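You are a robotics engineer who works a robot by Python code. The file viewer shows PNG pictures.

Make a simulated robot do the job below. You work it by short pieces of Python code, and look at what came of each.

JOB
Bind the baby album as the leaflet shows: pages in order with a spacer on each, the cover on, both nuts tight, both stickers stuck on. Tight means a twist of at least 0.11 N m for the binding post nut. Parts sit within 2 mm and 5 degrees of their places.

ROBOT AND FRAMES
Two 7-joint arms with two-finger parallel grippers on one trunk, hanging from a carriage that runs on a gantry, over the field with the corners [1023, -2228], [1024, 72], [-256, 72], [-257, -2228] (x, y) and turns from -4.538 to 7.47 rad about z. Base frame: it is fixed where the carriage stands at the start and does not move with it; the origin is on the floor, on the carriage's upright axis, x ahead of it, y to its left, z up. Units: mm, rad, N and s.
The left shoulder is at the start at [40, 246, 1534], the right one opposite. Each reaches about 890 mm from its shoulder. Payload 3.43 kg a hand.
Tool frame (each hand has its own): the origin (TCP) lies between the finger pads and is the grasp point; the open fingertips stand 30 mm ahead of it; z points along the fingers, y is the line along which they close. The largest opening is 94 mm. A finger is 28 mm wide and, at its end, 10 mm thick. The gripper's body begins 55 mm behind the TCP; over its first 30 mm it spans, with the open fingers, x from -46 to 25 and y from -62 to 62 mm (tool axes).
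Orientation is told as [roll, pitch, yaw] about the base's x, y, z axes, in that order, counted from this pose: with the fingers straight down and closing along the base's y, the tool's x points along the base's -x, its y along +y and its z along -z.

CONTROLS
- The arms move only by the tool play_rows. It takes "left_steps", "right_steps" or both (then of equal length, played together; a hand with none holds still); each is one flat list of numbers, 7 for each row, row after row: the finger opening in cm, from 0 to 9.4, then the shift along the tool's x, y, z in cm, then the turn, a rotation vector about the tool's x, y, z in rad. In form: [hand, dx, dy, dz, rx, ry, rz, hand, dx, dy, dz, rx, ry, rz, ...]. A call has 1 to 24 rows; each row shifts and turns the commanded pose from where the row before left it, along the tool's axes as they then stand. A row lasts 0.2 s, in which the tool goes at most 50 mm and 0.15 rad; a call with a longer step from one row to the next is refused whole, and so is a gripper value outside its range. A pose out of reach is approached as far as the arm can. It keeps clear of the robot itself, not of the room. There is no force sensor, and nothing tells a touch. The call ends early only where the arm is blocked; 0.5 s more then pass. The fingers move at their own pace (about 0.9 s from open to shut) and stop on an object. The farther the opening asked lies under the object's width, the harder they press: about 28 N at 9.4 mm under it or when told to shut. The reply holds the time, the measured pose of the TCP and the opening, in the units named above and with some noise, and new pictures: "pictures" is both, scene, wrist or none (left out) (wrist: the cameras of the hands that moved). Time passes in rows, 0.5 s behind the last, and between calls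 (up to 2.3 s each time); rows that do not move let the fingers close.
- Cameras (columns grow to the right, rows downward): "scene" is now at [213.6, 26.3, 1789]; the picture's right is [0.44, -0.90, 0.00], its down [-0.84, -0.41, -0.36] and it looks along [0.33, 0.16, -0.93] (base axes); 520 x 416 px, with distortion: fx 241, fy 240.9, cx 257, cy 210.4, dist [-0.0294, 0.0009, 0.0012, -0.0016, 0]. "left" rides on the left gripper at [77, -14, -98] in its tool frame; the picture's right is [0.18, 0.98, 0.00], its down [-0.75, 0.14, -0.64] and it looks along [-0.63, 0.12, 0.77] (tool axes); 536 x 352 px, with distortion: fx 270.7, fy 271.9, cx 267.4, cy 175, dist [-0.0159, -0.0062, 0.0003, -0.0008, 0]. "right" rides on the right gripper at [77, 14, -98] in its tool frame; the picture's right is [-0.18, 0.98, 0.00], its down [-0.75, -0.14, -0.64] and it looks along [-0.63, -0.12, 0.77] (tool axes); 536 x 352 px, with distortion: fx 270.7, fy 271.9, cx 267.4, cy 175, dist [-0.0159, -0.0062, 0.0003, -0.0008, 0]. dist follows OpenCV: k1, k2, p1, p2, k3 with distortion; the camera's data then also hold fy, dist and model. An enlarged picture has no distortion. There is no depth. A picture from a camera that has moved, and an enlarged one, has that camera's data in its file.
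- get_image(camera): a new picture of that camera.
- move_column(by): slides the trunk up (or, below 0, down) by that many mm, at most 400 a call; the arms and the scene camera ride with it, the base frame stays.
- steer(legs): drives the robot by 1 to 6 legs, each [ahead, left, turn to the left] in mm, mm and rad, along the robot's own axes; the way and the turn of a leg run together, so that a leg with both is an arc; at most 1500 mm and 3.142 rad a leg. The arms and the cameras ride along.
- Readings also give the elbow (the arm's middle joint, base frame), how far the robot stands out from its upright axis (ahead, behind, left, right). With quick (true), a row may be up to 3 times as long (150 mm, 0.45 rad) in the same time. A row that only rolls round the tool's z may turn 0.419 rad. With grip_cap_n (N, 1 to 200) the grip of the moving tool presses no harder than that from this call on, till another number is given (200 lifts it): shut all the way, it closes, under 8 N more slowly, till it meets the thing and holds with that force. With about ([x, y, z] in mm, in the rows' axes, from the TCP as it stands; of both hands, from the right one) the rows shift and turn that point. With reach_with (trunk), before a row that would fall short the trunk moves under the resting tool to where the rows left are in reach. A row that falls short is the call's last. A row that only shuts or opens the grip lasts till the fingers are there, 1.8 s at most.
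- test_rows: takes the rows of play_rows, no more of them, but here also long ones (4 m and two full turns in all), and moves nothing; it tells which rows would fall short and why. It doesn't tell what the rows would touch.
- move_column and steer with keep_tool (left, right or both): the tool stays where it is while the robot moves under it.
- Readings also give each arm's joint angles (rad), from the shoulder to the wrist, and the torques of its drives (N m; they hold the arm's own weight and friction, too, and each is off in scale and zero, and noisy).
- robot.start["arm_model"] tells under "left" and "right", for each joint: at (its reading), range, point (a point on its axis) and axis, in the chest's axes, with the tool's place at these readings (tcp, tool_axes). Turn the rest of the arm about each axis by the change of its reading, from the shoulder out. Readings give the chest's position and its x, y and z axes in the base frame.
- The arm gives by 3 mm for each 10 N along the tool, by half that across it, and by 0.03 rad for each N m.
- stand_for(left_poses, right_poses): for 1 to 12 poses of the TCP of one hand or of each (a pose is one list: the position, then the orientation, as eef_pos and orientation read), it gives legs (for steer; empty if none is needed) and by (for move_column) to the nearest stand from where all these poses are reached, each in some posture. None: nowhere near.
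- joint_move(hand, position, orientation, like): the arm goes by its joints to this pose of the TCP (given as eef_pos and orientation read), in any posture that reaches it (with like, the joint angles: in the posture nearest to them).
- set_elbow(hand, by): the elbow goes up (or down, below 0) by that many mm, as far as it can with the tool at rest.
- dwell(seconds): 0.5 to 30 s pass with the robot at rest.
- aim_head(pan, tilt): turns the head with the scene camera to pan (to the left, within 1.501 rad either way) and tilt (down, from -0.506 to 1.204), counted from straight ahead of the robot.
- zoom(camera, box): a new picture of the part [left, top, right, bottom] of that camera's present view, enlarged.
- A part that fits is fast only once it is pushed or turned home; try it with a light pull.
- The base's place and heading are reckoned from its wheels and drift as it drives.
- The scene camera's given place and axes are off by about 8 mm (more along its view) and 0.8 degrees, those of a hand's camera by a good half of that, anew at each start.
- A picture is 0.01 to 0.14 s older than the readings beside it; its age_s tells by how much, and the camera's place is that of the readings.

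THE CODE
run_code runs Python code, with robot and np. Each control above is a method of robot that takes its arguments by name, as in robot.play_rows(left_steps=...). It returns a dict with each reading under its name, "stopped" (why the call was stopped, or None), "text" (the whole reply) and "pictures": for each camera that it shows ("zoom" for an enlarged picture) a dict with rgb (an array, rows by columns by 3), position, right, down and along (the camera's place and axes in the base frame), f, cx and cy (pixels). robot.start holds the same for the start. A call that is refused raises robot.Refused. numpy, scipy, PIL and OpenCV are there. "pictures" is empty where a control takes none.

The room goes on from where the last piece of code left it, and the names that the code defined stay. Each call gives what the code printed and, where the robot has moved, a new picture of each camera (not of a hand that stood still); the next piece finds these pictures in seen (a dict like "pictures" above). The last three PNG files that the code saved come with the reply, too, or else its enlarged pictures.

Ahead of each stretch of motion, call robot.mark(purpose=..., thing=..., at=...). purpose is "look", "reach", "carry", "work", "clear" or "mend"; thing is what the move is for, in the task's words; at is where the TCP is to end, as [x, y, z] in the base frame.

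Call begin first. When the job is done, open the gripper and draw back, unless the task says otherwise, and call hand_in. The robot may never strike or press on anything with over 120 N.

Request:
begin()

```text
The code runs in /workdir/runs/start0.
time: 0.0
left_eef_pos: [363.0, 415.5, 1266.2]
left_orientation: [-0.001, 0.0, 0.0]
left_finger_gap: 94.2
left_joint angles: [-0.522, 1.974, 0.29, 2.154, -1.161, 0.147, 2.346]
left_joint torques: [9.78, 14.48, 9.6, -1.35, -0.03, -0.01, -0.05]
left_elbow: [133.6, 554.2, 1640.2]
right_eef_pos: [571.8, -21.0, 1184.6]
right_orientation: [0.0, 0.0, -0.001]
right_finger_gap: 94.2
right_joint angles: [0.618, -0.209, -0.408, 1.269, 0.218, -1.922, 0.246]
right_joint torques: [15.1, -6.85, 0.1, 11.83, -0.01, 0.05, 0.17]
right_elbow: [252.0, -163.1, 1280.7]
trunk travel left (down, up): [-767.0, 14.0]
robot x, y, heading: [-1.7, 0.9, -0.002]
stands out: [619.0, 94.0, 637.0, 314.0]
chest position: [0.3, -0.5, 1533.1]
chest axes: [[1.0, 0.0, 0.0], [0.0, 1.0, 0.0], [0.0, 0.0, 1.0]]
head pan, tilt: [0.456, 1.201]
at 0 s; pictures: scene, right, left
```

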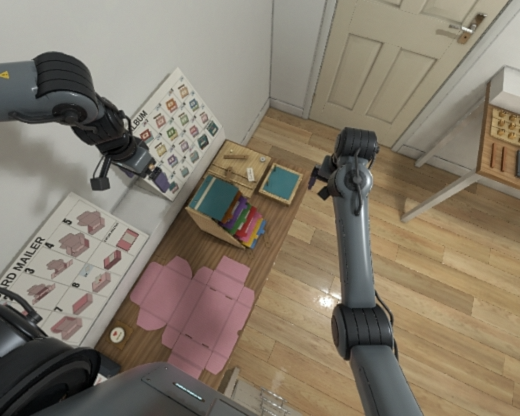

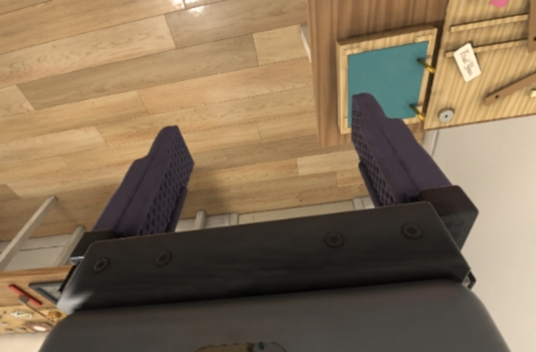

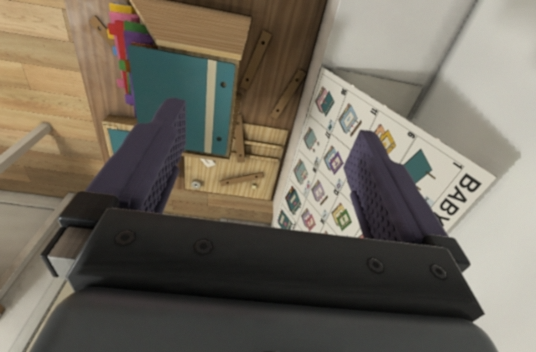

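```python
import numpy as np, cv2
from PIL import Image
print(robot.start.keys())
print(robot.start['arm_model'])
for k,v in robot.start['pictures'].items():
    print(k,{a:b for a,b in v.items() if a!='rgb'})
def save(img,name,s=1):
    im=Image.fromarray(img)
    if s!=1: im=im.resize((int(im.width*s),int(im.height*s)),Image.LANCZOS)
    im.save(name)
z=robot.zoom(camera='scene',box=[115,60,235,205])
print(z['text'])
save(z['pictures']['zoom']['rgb'],'a.png')
z=robot.zoom(camera='scene',box=[180,130,310,260])
save(z['pictures']['zoom']['rgb'],'b.png')
print(z['pictures']['zoom']['rgb'].shape)
z=robot.zoom(camera='left',box=[260,50,510,250])
save(z['pictures']['zoom']['rgb'],'c.png')
```

```text
dict_keys(['stopped', 'text', 'time', 'left_eef_pos', 'left_orientation', 'left_finger_gap', 'left_joint angles', 'left_joint torques', 'left_elbow', 'right_eef_pos', 'right_orientation', 'right_finger_gap', 'right_joint angles', 'right_joint torques', 'right_elbow', 'trunk travel left (down, up)', 'robot x, y, heading', 'stands out', 'chest position', 'chest axes', 'head pan, tilt', 'pictures', 'arm_model'])
{'left': {'at': [-0.52116, 1.97344, 0.2899, 2.15391, -1.16012, 0.14713, 2.34625], 'range': [[-1.15192, 2.96706], [-0.40143, 2.56563], [-2.56563, 2.56563], [0.03491, 2.51327], [-1.46608, 1.46608], [-2.00713, 2.00713], [-3.00197, 3.00197]], 'point': [[40.0, 173.2, 0.0], [40.0, 246.2, 0.0], [59.8, 339.7, 34.6], [136.2, 554.4, 107.4], [354.7, 406.6, 0.1], [362.7, 414.8, -77.2], [362.7, 414.8, -132.2]], 'axis': [[0.0, -1.0, 0.0], [0.8672, 0.0, -0.4979], [-0.1951, -0.92, -0.3398], [-0.1911, 0.3755, -0.9069], [-0.6926, -0.7063, -0.1465], [-0.714, 0.7001, 0.0], [0.0, 0.0, 1.0]], 'slides': [False, False, False, False, False, False, False], 'tcp': [362.7, 414.8, -267.2], 'tool_axes':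 [[-1.0, 0.0001, 0.0], [0.0001, 1.0, 0.0], [0.0, 0.0, -1.0]]}, 'right': {'at': [0.6182, -0.21014, -0.40806, 1.26868, 0.21729, -1.92126, 0.24592], 'range': [[-1.15192, 2.96706], [-0.40143, 2.56563], [-2.56563, 2.56563], [0.03491, 2.51327], [-1.46608, 1.46608], [-2.00713, 2.00713], [-3.00197, 3.00197]], 'point': [[40.0, -173.2, 0.0], [40.0, -246.2, 0.0], [97.6, -225.0, -81.0], [253.9, -163.4, -251.3], [501.2, -38.3, -185.7], [572.4, -20.5, -158.9], [572.4, -20.5, -213.9]], 'axis': [[0.0, -1.0, 0.0], [-0.8149, 0.0, -0.5796], [0.5669, 0.2085, -0.797], [0.4343, -0.8977, 0.074], [0.333, 0.0836, -0.9392], [0.2436, -0.9699, 0.0], [0.0, 0.0, -1.0]], 'slides': [False, False, False, False, False, False, False], 'tcp': [572.4, -20.5, -348.9], 'tool_axes': [[-1.0, -0.0001, 0.0], [-0.0001, 1.0, 0.0], [0.0, 0.0, -1.0]]}}
scene {'position': array([ 213.6,   26.3, 1789. ]), 'right': array([ 0.4404, -0.8978,  0.    ]), 'down': array([-0.8368, -0.4105, -0.3624]), 'along': array([ 0.3253,  0.1596, -0.932 ]), 'f': 241.0, 'cx': 257.0, 'cy': 210.4, 'fy': 240.9, 'dist': array([-0.0294,  0.0009,  0.0012, -0.0016,  0.    ]), 'model': 'radial', 'age_s': 0.035}
right {'position': array([ 493.7,   -5.8, 1282.2]), 'right': array([1.846e-01, 9.828e-01, 4.000e-04]), 'down': array([ 0.7528, -0.1417,  0.6428]), 'along': array([ 0.6317, -0.1183, -0.7661]), 'f': 270.7, 'cx': 267.4, 'cy': 175.0, 'fy': 271.9, 'dist': array([-0.0159, -0.0062,  0.0003, -0.0008,  0.    ]), 'model': 'radial', 'age_s': 0.05}
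left {'position': array([ 287.8,  400.4, 1364.6]), 'right': array([-1.837e-01,  9.830e-01,  5.000e-04]), 'down': array([0.7532, 0.1405, 0.6426]), 'along': array([ 0.6315,  0.1184, -0.7662]), 'f': 270.7, 'cx': 267.4, 'cy': 175.0, 'fy': 271.9, 'dist': array([-0.0159, -0.0062,  0.0003, -0.0008,  0.    ]), 'model': 'radial', 'age_s': 0.031}
2.81 times; it has an f, cx and cy of its own
(417, 520, 3)
at 0 s; pictures: a.png, b.png, c.png
```

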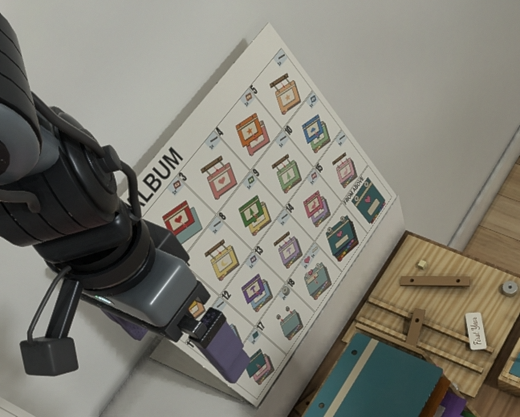

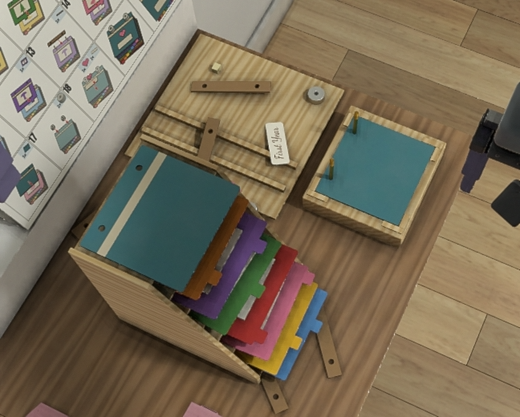

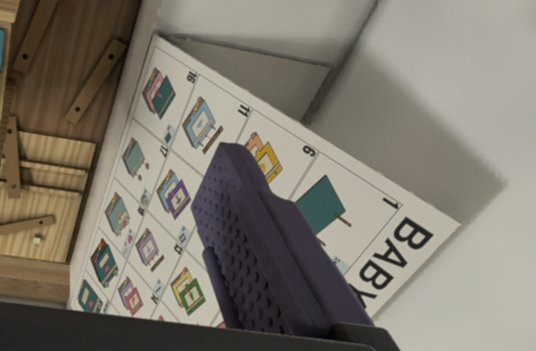

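```python
def Z(cam,box,name=None):
    z=robot.zoom(camera=cam,box=[float(b) for b in box])
    p=z['pictures']['zoom']
    if name: save(p['rgb'],name)
    return p
def mosaic(cam,box,nx,ny,name):
    l,t,r,b=box
    rows=[]
    for j in range(ny):
        row=[]
        for i in range(nx):
            p=Z(cam,[l+(r-l)*i/nx,t+(b-t)*j/ny,l+(r-l)*(i+1)/nx,t+(b-t)*(j+1)/ny])
            row.append(p['rgb'])
        h=min(x.shape[0] for x in row)
        rows.append(np.hstack([x[:h] for x in row]))
    w=min(x.shape[1] for x in rows)
    im=np.vstack([x[:,:w] for x in rows])
    save(im,name)
    return im
mosaic('scene',[120,60,245,210],2,3,'a.png')
mosaic('scene',[180,130,330,250],2,2,'b.png')
mosaic('left',[80,0,340,200],3,3,'c.png')
```

```text
at 0 s; pictures: a.png, b.png, c.png
```

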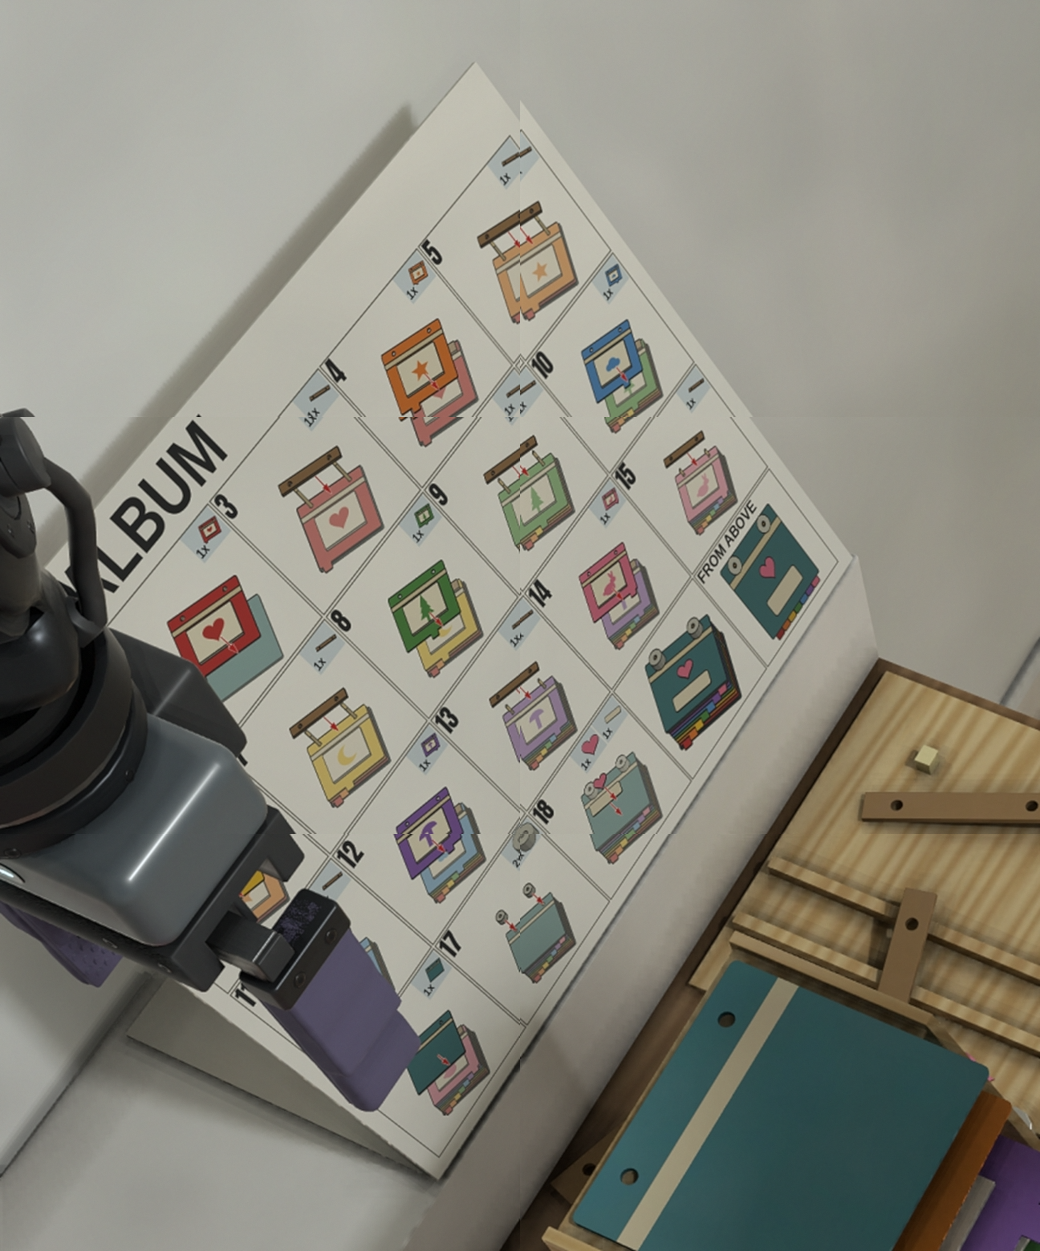

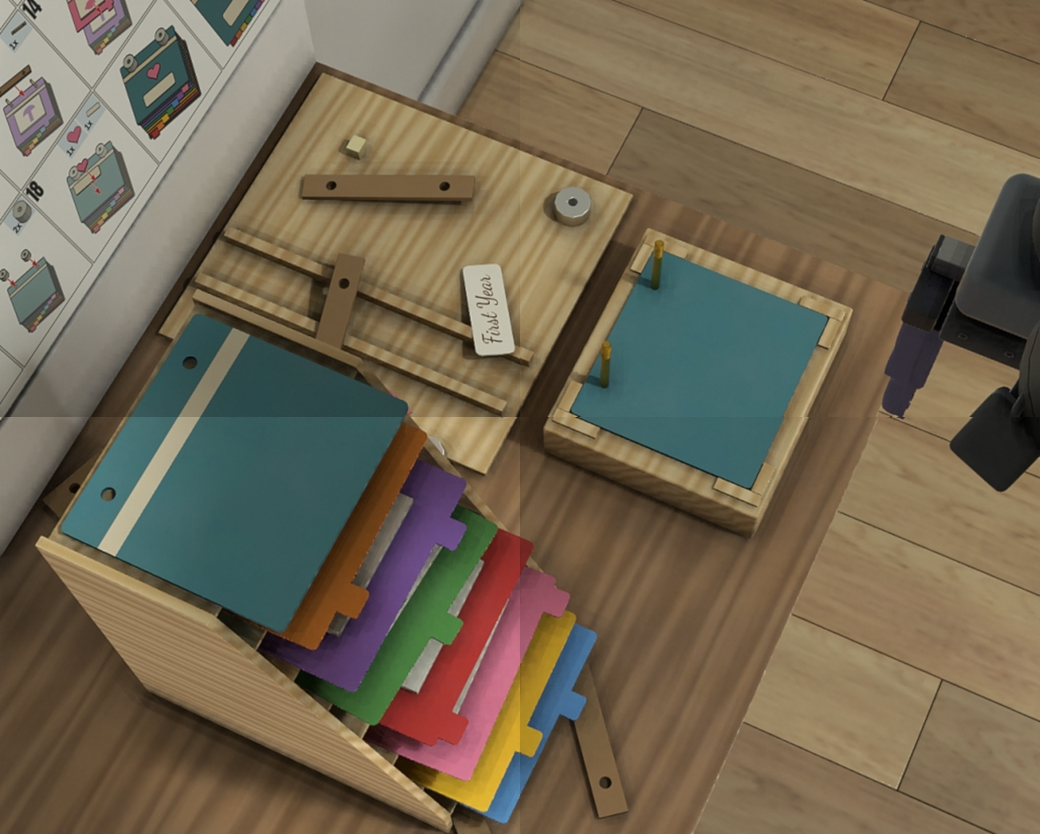

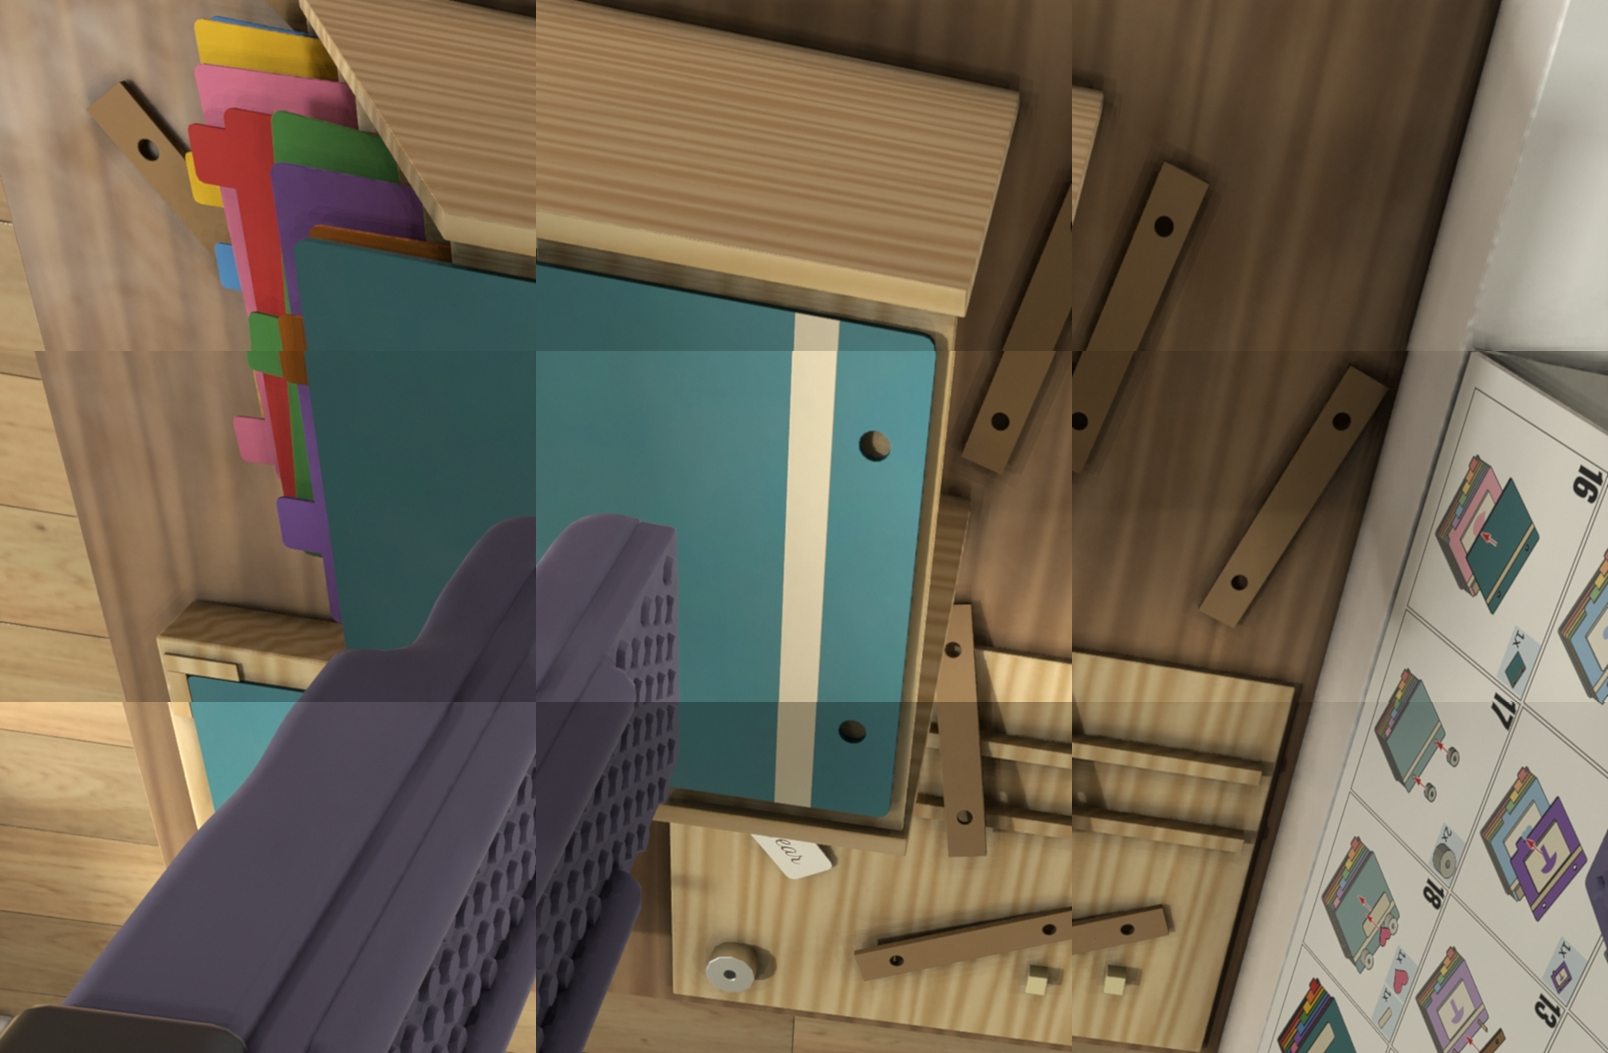

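```python
p=Z('scene',[180,130,260,194]); print({a:b for a,b in p.items() if a!='rgb'}, p['rgb'].shape)
p=Z('left',[180,130,260,194]); print({a:b for a,b in p.items() if a!='rgb'}, p['rgb'].shape)
p=Z('left',[0,0,40,30]); print({a:b for a,b in p.items() if a!='rgb'}, p['rgb'].shape)
p=Z('right',[300,0,536,150],'a.png'); print({a:b for a,b in p.items() if a!='rgb'}, p['rgb'].shape)
```

```text
{'position': array([ 213.6,   26.3, 1789. ]), 'right': array([ 0.4404, -0.8978,  0.    ]), 'down': array([-0.8368, -0.4105, -0.3624]), 'along': array([ 0.3253,  0.1596, -0.932 ]), 'f': 1558.2, 'cx': 500.0, 'cy': 523.4, 'age_s': 0.035} (417, 520, 3)
{'position': array([ 287.8,  400.4, 1364.6]), 'right': array([-1.837e-01,  9.830e-01,  5.000e-04]), 'down': array([0.7532, 0.1405, 0.6426]), 'along': array([ 0.6315,  0.1184, -0.7662]), 'f': 1488.8, 'cx': 528.8, 'cy': 246.9, 'age_s': 0.031} (351, 536, 3)
{'position': array([ 287.8,  400.4, 1364.6]), 'right': array([-1.837e-01,  9.830e-01,  5.000e-04]), 'down': array([0.7532, 0.1405, 0.6426]), 'along': array([ 0.6315,  0.1184, -0.7662]), 'f': 2857.4, 'cx': 2956.8, 'cy': 1909.7, 'age_s': 0.031} (351, 536, 3)
{'position': array([ 493.7,   -5.8, 1282.2]), 'right': array([1.846e-01, 9.828e-01, 4.000e-04]), 'down': array([ 0.7528, -0.1417,  0.6428]), 'along': array([ 0.6317, -0.1183, -0.7661]), 'f': 585.8, 'cx': -70.8, 'cy': 399.0, 'age_s': 0.05} (351, 536, 3)
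at 0 s; pictures: a.png
```

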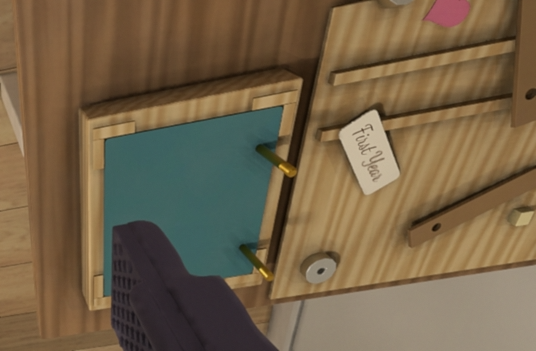

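```python
import pickle, os
F0={'scene':(241.,257.,210.4,520,416),'left':(270.7,267.4,175.,536,352),'right':(270.7,267.4,175.,536,352)}
def hires(cam,box=None,s=4,name=None):
    f0,cx0,cy0,W,H=F0[cam]
    if box is None: box=[0,0,W,H]
    l,t,r,b=box
    tw=W/s*0.92; th=H/s*0.92
    nx=int(np.ceil((r-l)/tw)); ny=int(np.ceil((b-t)/th))
    f=f0*s; cx=(cx0-l)*s; cy=(cy0-t)*s
    OW=int((r-l)*s); OH=int((b-t)*s)
    acc=np.zeros((OH,OW,3),np.float32); wt=np.zeros((OH,OW),np.float32)
    for j in range(ny):
        for i in range(nx):
            xc=l+(r-l)*(i+.5)/nx; yc=t+(b-t)*(j+.5)/ny
            xc=np.clip(xc,W/s/2,W-W/s/2); yc=np.clip(yc,H/s/2,H-H/s/2)
            p=Z(cam,[xc-W/s/2,yc-H/s/2,xc+W/s/2,yc+H/s/2])
            k=f/p['f']
            M=np.array([[k,0,cx-k*p['cx']],[0,k,cy-k*p['cy']]])
            h,w=p['rgb'].shape[:2]
            ww=np.outer(np.minimum(np.arange(h)+1,h-np.arange(h)).clip(0,15),np.minimum(np.arange(w)+1,w-np.arange(w)).clip(0,15)).astype(np.float32)
            im=cv2.warpAffine(p['rgb'].astype(np.float32),M,(OW,OH),flags=cv2.INTER_CUBIC,borderMode=cv2.BORDER_REPLICATE)
            w2=cv2.warpAffine(ww,M,(OW,OH),flags=cv2.INTER_LINEAR)
            acc+=im*w2[...,None]; wt+=w2
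    img=(acc/np.maximum(wt,1e-6)[...,None]).clip(0,255).astype(np.uint8)
    P=dict(rgb=img,position=np.array(p['position'],float),right=np.array(p['right'],float),down=np.array(p['down'],float),along=np.array(p['along'],float),f=f,cx=cx,cy=cy,cam=cam)
    if name: save(img,name)
    return P
def ray(P,u,v):
    d=P['along']+P['right']*(u-P['cx'])/P['f']+P['down']*(v-P['cy'])/P['f']
    return d/np.linalg.norm(d)
def onz(P,u,v,z):
    d=ray(P,u,v); return P['position']+d*(z-P['position'][2])/d[2]
def proj(P,X):
    X=np.asarray(X,float); d=X-P['position']
    a=d@P['along']
    return np.stack([P['cx']+P['f']*(d@P['right'])/a,P['cy']+P['f']*(d@P['down'])/a],-1)
def tri(obs):
    A=np.zeros((3,3)); b=np.zeros(3); rs=[]
    for P,u,v in obs:
        d=ray(P,u,v); M=np.eye(3)-np.outer(d,d); A+=M; b+=M@P['position']; rs.append((M,P['position']))
    X=np.linalg.solve(A,b)
    return X,[round(float(np.linalg.norm(M@(X-o))),2) for M,o in rs]
np.set_printoptions(precision=3,suppress=True,linewidth=160)
S0=hires('scene',[160,125,320,285],6,'a.png')
L0=hires('left',[60,0,330,220],5,'b.png')
R0=hires('right',[300,0,536,160],6,'c.png')
```

```text
at 0 s; pictures: a.png, b.png, c.png
```

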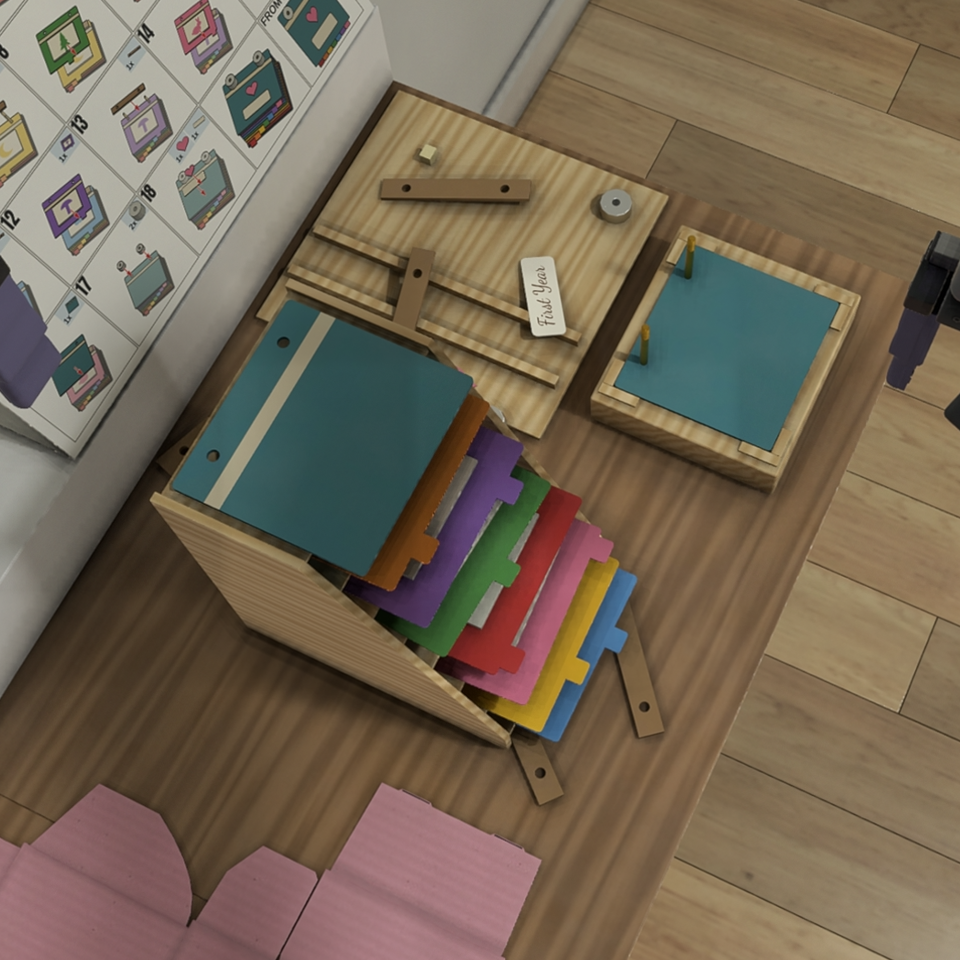

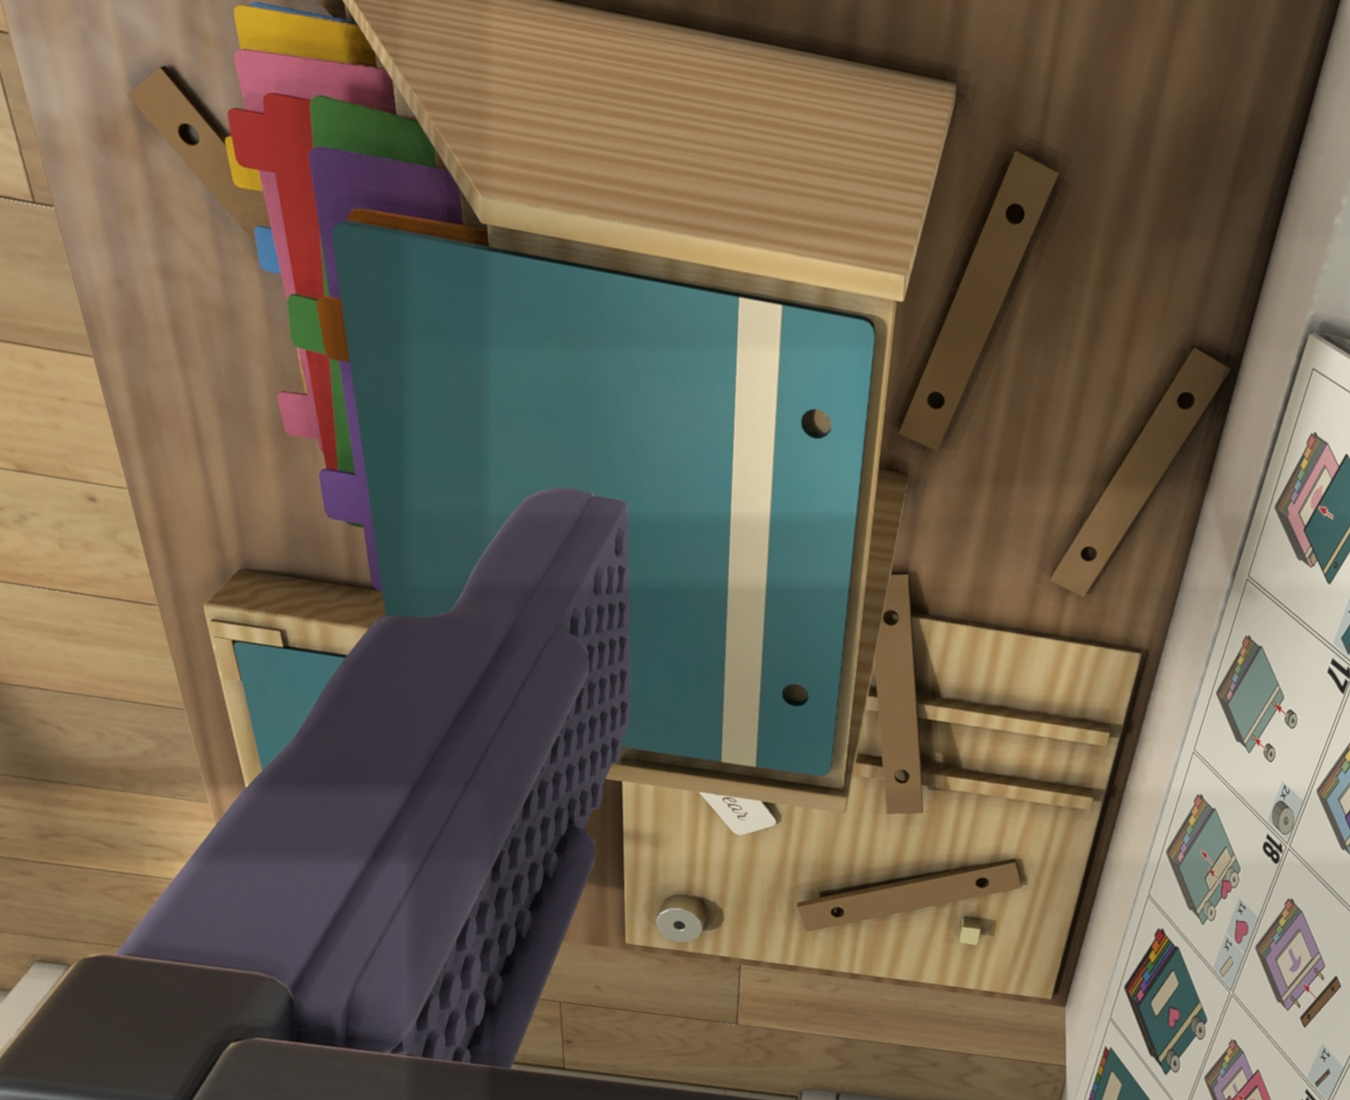

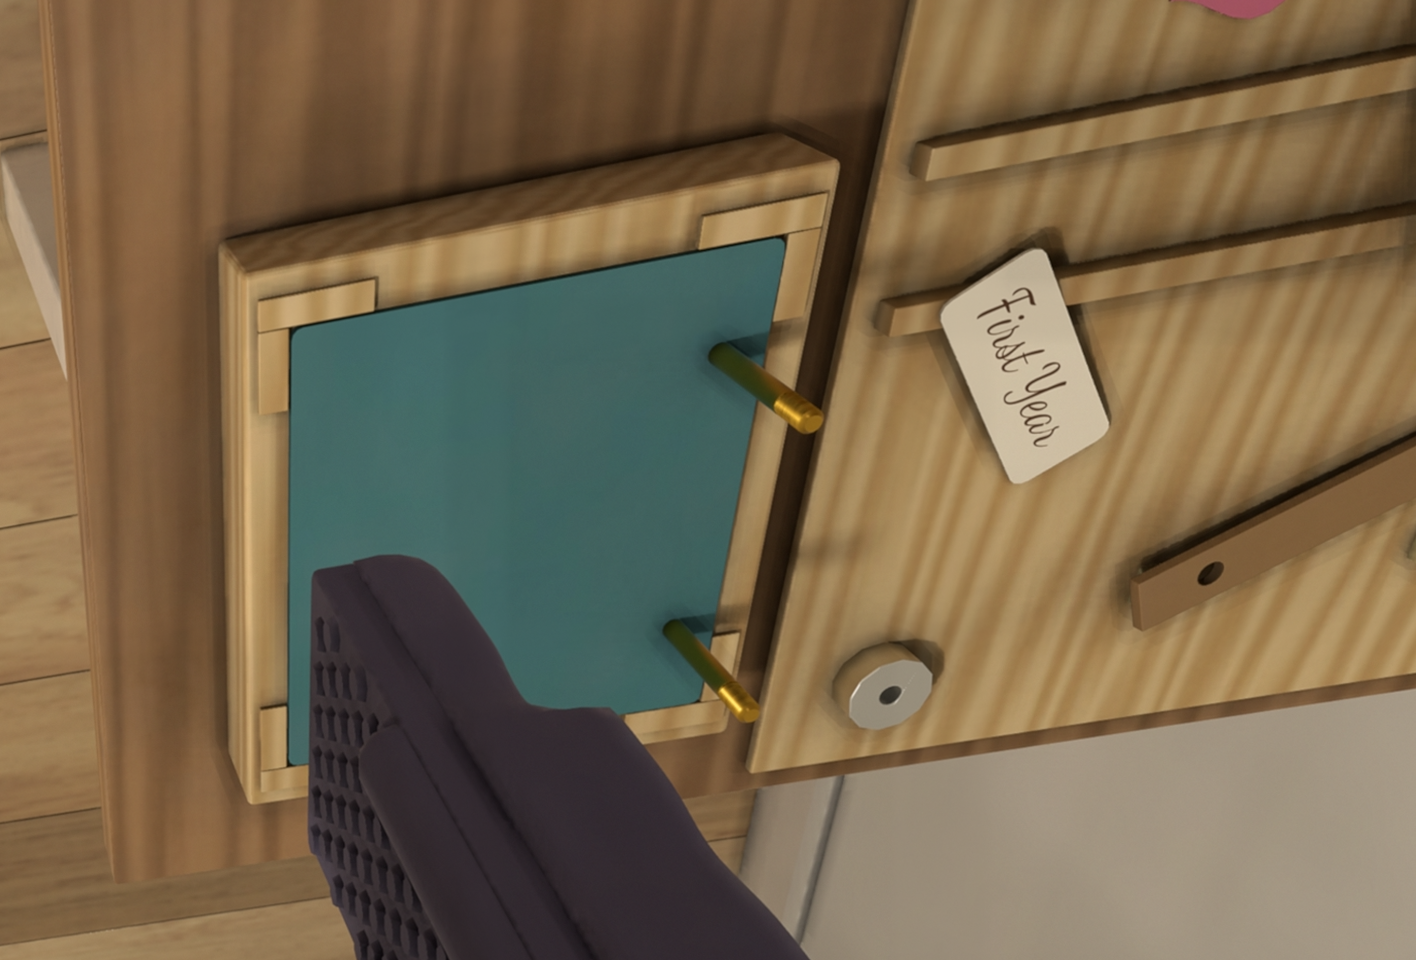

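```python
pts={
'post1top':[(S0,646,328),(R0,811,420)],
'post2top':[(S0,691,240),(R0,748,711)],
'post1base':[(S0,644,361),(R0,720,353)],
'post2base':[(S0,688,275),(R0,674,630)],
'nut':[(S0,616,202),(R0,890,694),(L0,680,925)],
'sp hole':[(S0,505,188),(R0,1210,573),(L0,837,912)],
'sp hole2':[(S0,406,188),(L0,982,882)],
'sp2 hole':[(S0,417,273),(L0,901,776)],
'board corner':[(S0,668,195),(R0,750,770),(L0,626,943)],
'board corner2':[(S0,398,90),(L0,1052,997)],
'cover h1':[(S0,213,456),(L0,816,423)],
'cover h2':[(S0,283,342),(L0,795,694)],
'cover c':[(S0,362,577),(L0,332,221)],
'floor sp':[(S0,644,706),(L0,189,133)],
'back sp':[(S0,184,450),(L0,1185,400)],
'rack foot':[(S0,246,626),(L0,957,85)],
'rack top':[(S0,151,497),(L0,906,275)],
'jig c':[(S0,772,477),(L0,206,606),(R0,243,270)],
'back c':[(S0,770,452),(L0,234,642),(R0,291,327)],
'back c2':[(S0,615,385),(R0,785,237)],
'back c3':[(S0,839,303),(R0,288,766)],
'red':[(S0,517,675),(L0,228,109)],
'yellow':[(S0,541,733),(L0,234,6)],
'pink':[(S0,525,704),(L0,233,51)],
'green':[(S0,445,657),(L0,310,96)],
'purple':[(S0,428,628),(L0,310,147)],
'orange':[(S0,389,592),(L0,350,208)],
'blue':[(S0,556,742),(L0,252,2)],
'cube':[(S0,427,152),(L0,970,937)],
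}
for k,o in pts.items(): print(k,*tri(o))
SF=hires('scene',None,3,'a.png')
LF=hires('left',[270,60,500,240],6,'b.png')
SL=hires('scene',[125,62,230,205],8,'c.png')
```

```text
post1top [664.158 198.3   903.202] [0.86, 0.86]
post2top [745.267 201.322 896.072] [1.66, 1.66]
post1base [662.761 197.036 857.374] [0.73, 0.73]
post2base [742.164 198.973 853.626] [1.8, 1.8]
nut [809.91  294.03  805.579] [6.85, 5.19, 9.31]
sp hole [780.879 378.112 809.786] [7.01, 4.25, 9.31]
sp hole2 [756.968 454.024 797.036] [8.45, 8.45]
sp2 hole [686.223 402.877 808.268] [7.89, 7.89]
board corner [841.413 261.992 792.658] [6.21, 6.19, 9.43]
board corner2 [838.95  507.933 795.312] [8.69, 8.69]
cover h1 [ 425.34   367.785 1020.221] [6.1, 6.1]
cover h2 [ 504.999  367.846 1026.072] [6.14, 6.14]
cover c [ 398.232  252.727 1020.315] [5.45, 5.45]
floor sp [459.751  95.575 770.792] [4.97, 4.97]
back sp [490.175 504.767 763.481] [7.88, 7.88]
rack foot [389.447 388.587 755.117] [6.52, 6.52]
rack top [ 387.296  386.798 1016.619] [4.77, 4.77]
jig c [638.284  85.978 821.996] [5.75, 10.07, 7.27]
back c [653.842  96.386 825.262] [7.06, 9.47, 7.26]
back c2 [637.067 207.749 856.955] [0.14, 0.14]
back c3 [764.075  89.607 860.214] [3.21, 3.21]
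red [414.865 169.371 888.522] [5.46, 5.46]
yellow [399.991 146.32  824.363] [5.4, 5.4]
pink [405.662 160.139 859.506] [5.07, 5.07]
green [397.988 209.34  921.805] [5.26, 5.26]
purple [402.896 220.675 952.647] [5.13, 5.13]
orange [404.974 243.677 987.544] [5.68, 5.68]
blue [404.647 137.969 792.698] [5.19, 5.19]
cube [790.393 452.372 805.37 ] [8.98, 8.98]
at 0 s; pictures: a.png, b.png, c.png
```

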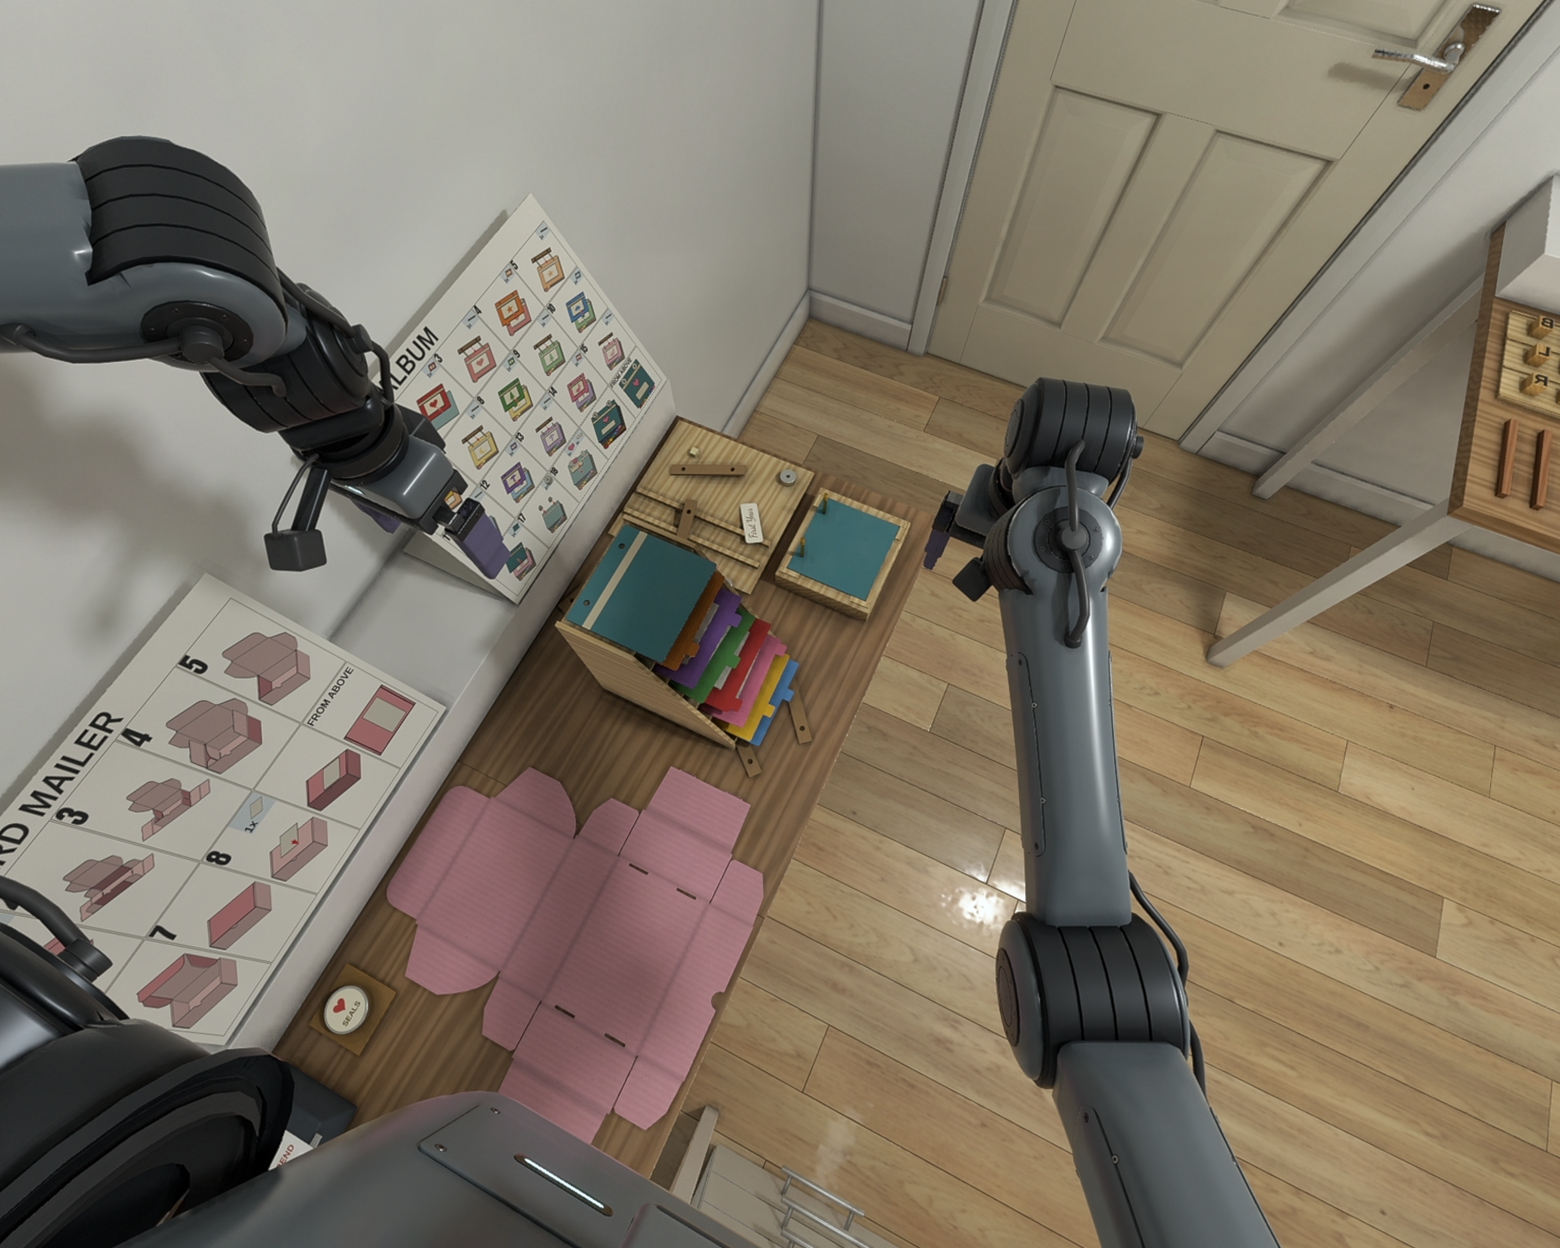

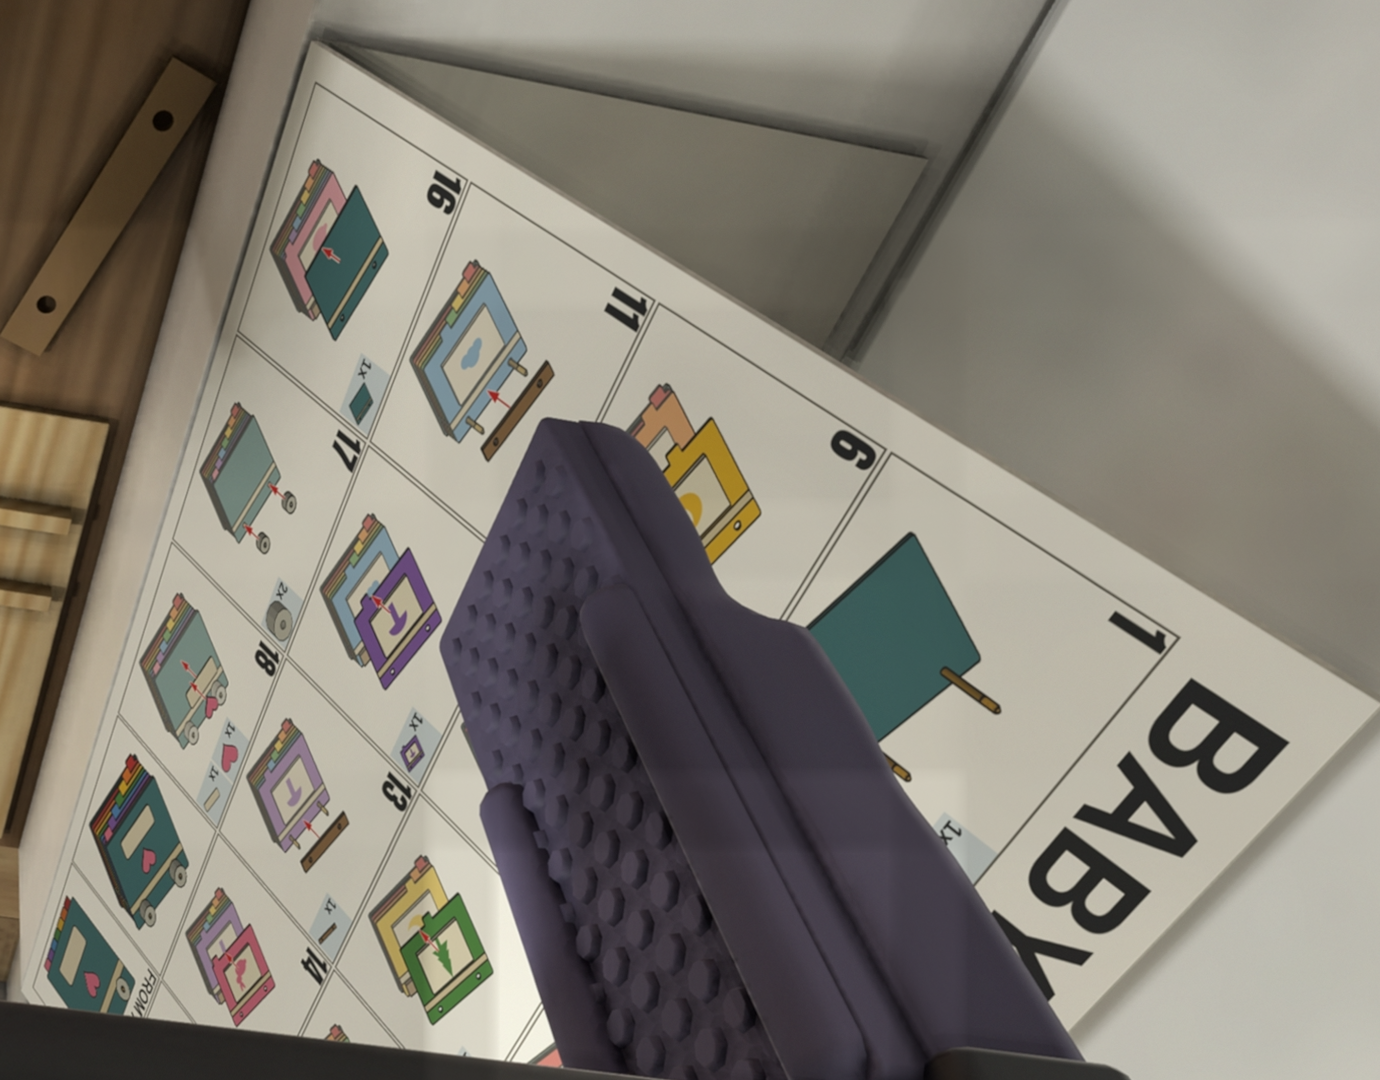

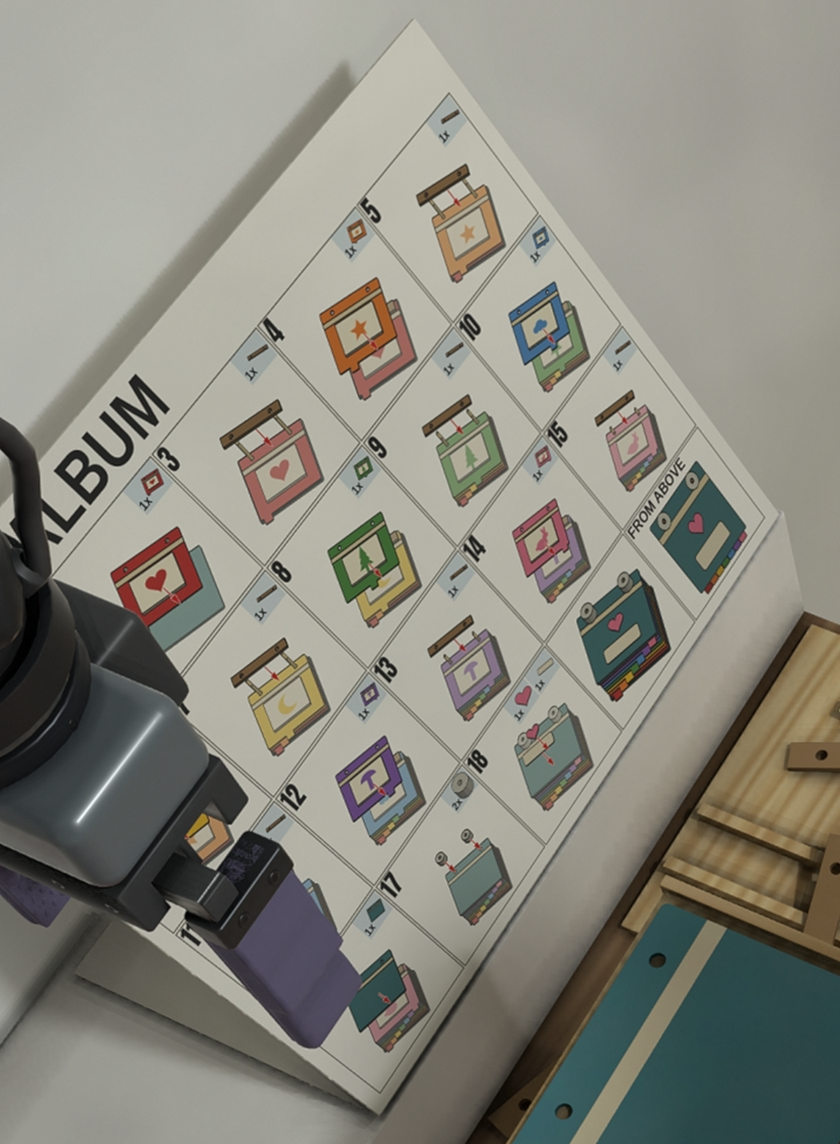

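```python
from scipy.spatial.transform import Rotation as Rot
from scipy.optimize import least_squares
AM=robot.start['arm_model']
R0T=np.array([[-1,0,0],[0,1,0],[0,0,-1]],float)  # columns: tool axes at zero orientation
def rpy2R(o): return Rot.from_euler('xyz',o).as_matrix()@R0T
def R2rpy(R): return Rot.from_matrix(R@R0T.T).as_euler('xyz')
def fk(hand,q,allp=False):
    m=AM[hand]; R=np.eye(3); t=np.zeros(3); ps=[]
    for i in range(7):
        a=np.array(m['axis'][i]); a=a/np.linalg.norm(a); p=np.array(m['point'][i])
        ps.append(R@p+t)
        Ri=Rot.from_rotvec(a*(q[i]-m['at'][i])).as_matrix()
        t=R@(p-Ri@p)+t; R=R@Ri
    P=R@np.array(m['tcp'])+t; RR=R@np.array(m['tool_axes']).T
    return (P,RR,np.array(ps)) if allp else (P,RR)
def ik(hand,P,R,chest,head,q0=None,n=8,w=0.5):
    Rc=Rot.from_euler('z',head).as_matrix()
    Pl=Rc.T@(np.array(P,float)-chest); Rl=Rc.T@R
    rg=np.array(AM[hand]['range']); mid=rg.mean(1); half=(rg[:,1]-rg[:,0])/2
    rng=np.random.default_rng(0); out=[]
    for k in range(n if q0 is None else 1):
        qi=mid+half*rng.uniform(-.8,.8,7) if q0 is None else np.clip(q0,rg[:,0]+1e-3,rg[:,1]-1e-3)
        def f(q):
            p,r=fk(hand,q)
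            return np.r_[p-Pl,300*Rot.from_matrix(r@Rl.T).as_rotvec(),w*(((q-mid)/half)**3 if q0 is None else (q-q0))]
        s=least_squares(f,qi,bounds=(rg[:,0],rg[:,1]),max_nfev=60)
        e=np.linalg.norm(s.fun[:6])
        if e<1.5:
            el=Rc@fk(hand,s.x,True)[2][3]+chest
            out.append((float(np.min(np.minimum(s.x-rg[:,0],rg[:,1]-s.x))),s.x,el))
    out.sort(key=lambda x:-x[0])
    return out
def Rax(x=None,y=None,z=None):
    n=lambda v:np.array(v,float)/np.linalg.norm(v)
    if x is None: z=n(z); y=n(y); x=n(np.cross(y,z)); y=np.cross(z,x)
    else: z=n(z); x=n(x); y=n(np.cross(z,x)); x=np.cross(y,z)
    return np.c_[x,y,z]
def Rdown(ang):  # tool x (camera side) points along heading ang
    return Rax(x=[np.cos(ang),np.sin(ang),0],z=[0,0,-1])
RH=Rax(y=[0,0,-1],z=[0,1,0])
print(RH,R2rpy(RH))
import time
t0=time.time()
for chest in ([600,-130,1250],):
    chest=np.array(chest,float)
    for nm,h,P,R in [('blue','left',[465,128,793],RH),('blue out','left',[465,0,800],RH),('cover','left',[465,245,1020],RH),('orange out','left',[465,110,990],RH),('jig','left',[705,75,850],RH),('jig up','left',[705,75,900],RH),
        ('sp jig','right',[705,200,860],Rdown(0)),('sp jig up','right',[705,200,950],Rdown(0)),('sp board','right',[770,415,830],Rdown(-1.3)),('sp back','right',[540,480,790],Rdown(-0.5)),('sp backL','left',[540,480,790],Rdown(-0.5)),('sp front','right',[480,110,790],Rdown(0.7))]:
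        o=ik(h,P,R,chest,np.pi/2,n=5)
        print(nm,h,len(o))
        for x in o[:2]: print('   ',round(x[0],2),x[1],x[2])
print(time.time()-t0)
```

```text
[[ 1.  0.  0.]
 [-0.  0.  1.]
 [ 0. -1.  0.]] [-1.571  0.    -3.142]
blue left 2
    0.39 [-0.758  0.202 -0.602  1.82   0.664  0.552  1.638] [ 303.15  -301.926  988.664]
    0.29 [-0.865  0.025 -0.375  1.844  0.316  0.608  1.479] [ 356.76  -329.127 1007.958]
blue out left 1
    0.25 [-0.899  0.312 -0.824  1.765  1.015  0.752  1.801] [ 271.489 -334.737 1028.406]
cover left 2
    0.07 [-0.44   0.333 -0.804  2.447  0.858 -0.148  1.247] [ 264.448 -209.974  944.39 ]
    0.06 [-0.621  0.123 -0.6    2.454  0.549 -0.122  1.204] [ 329.727 -265.969  959.776]
orange out left 2
    0.03 [-0.815  0.495 -0.978  2.481  0.933  0.323  1.265] [ 215.592 -303.981 1024.421]
    0.03 [-0.9    0.44  -0.885  2.484  0.822  0.332  1.255] [ 231.306 -325.902 1037.585]
jig left 2
    0.22 [-0.641 -0.184 -1.098  1.497  1.01   0.67   1.42 ] [ 443.035 -274.912  978.67 ]
    0.15 [-0.795 -0.25  -0.912  1.554  0.675  0.776  1.235] [ 461.585 -306.531 1010.685]
jig up left 2
    0.26 [-0.66  -0.142 -1.188  1.667  1.018  0.604  1.288] [ 430.511 -283.858  981.095]
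    0.2 [-0.828 -0.206 -1.014  1.712  0.705  0.702  1.139] [ 449.062 -319.149 1017.21 ]
sp jig right 0
sp jig up right 0
sp board right 1
    0.31 [ 1.485  0.412 -1.944  1.315 -1.157  0.024  2.223] [ 955.132  229.98  1211.161]
sp back right 1
    0.0 [ 0.966 -0.401 -0.293  0.303 -0.1   -1.321 -0.483] [ 705.604  180.61  1099.124]
sp backL left 1
    0.01 [ 1.281 -0.394  1.86   0.294  1.183  0.29  -0.497] [ 456.203  218.225 1148.544]
sp front right 2
    0.17 [ 0.039 -0.078 -1.064  1.75  -0.015 -1.837 -1.191] [792.594 -61.864 915.192]
    0.12 [ 1.311 -0.278 -2.001  1.626 -1.227 -0.268  1.211] [ 725.93   214.006 1155.78 ]
2.4913415908813477
at 0 s; pictures: none, as the robot has not moved
```

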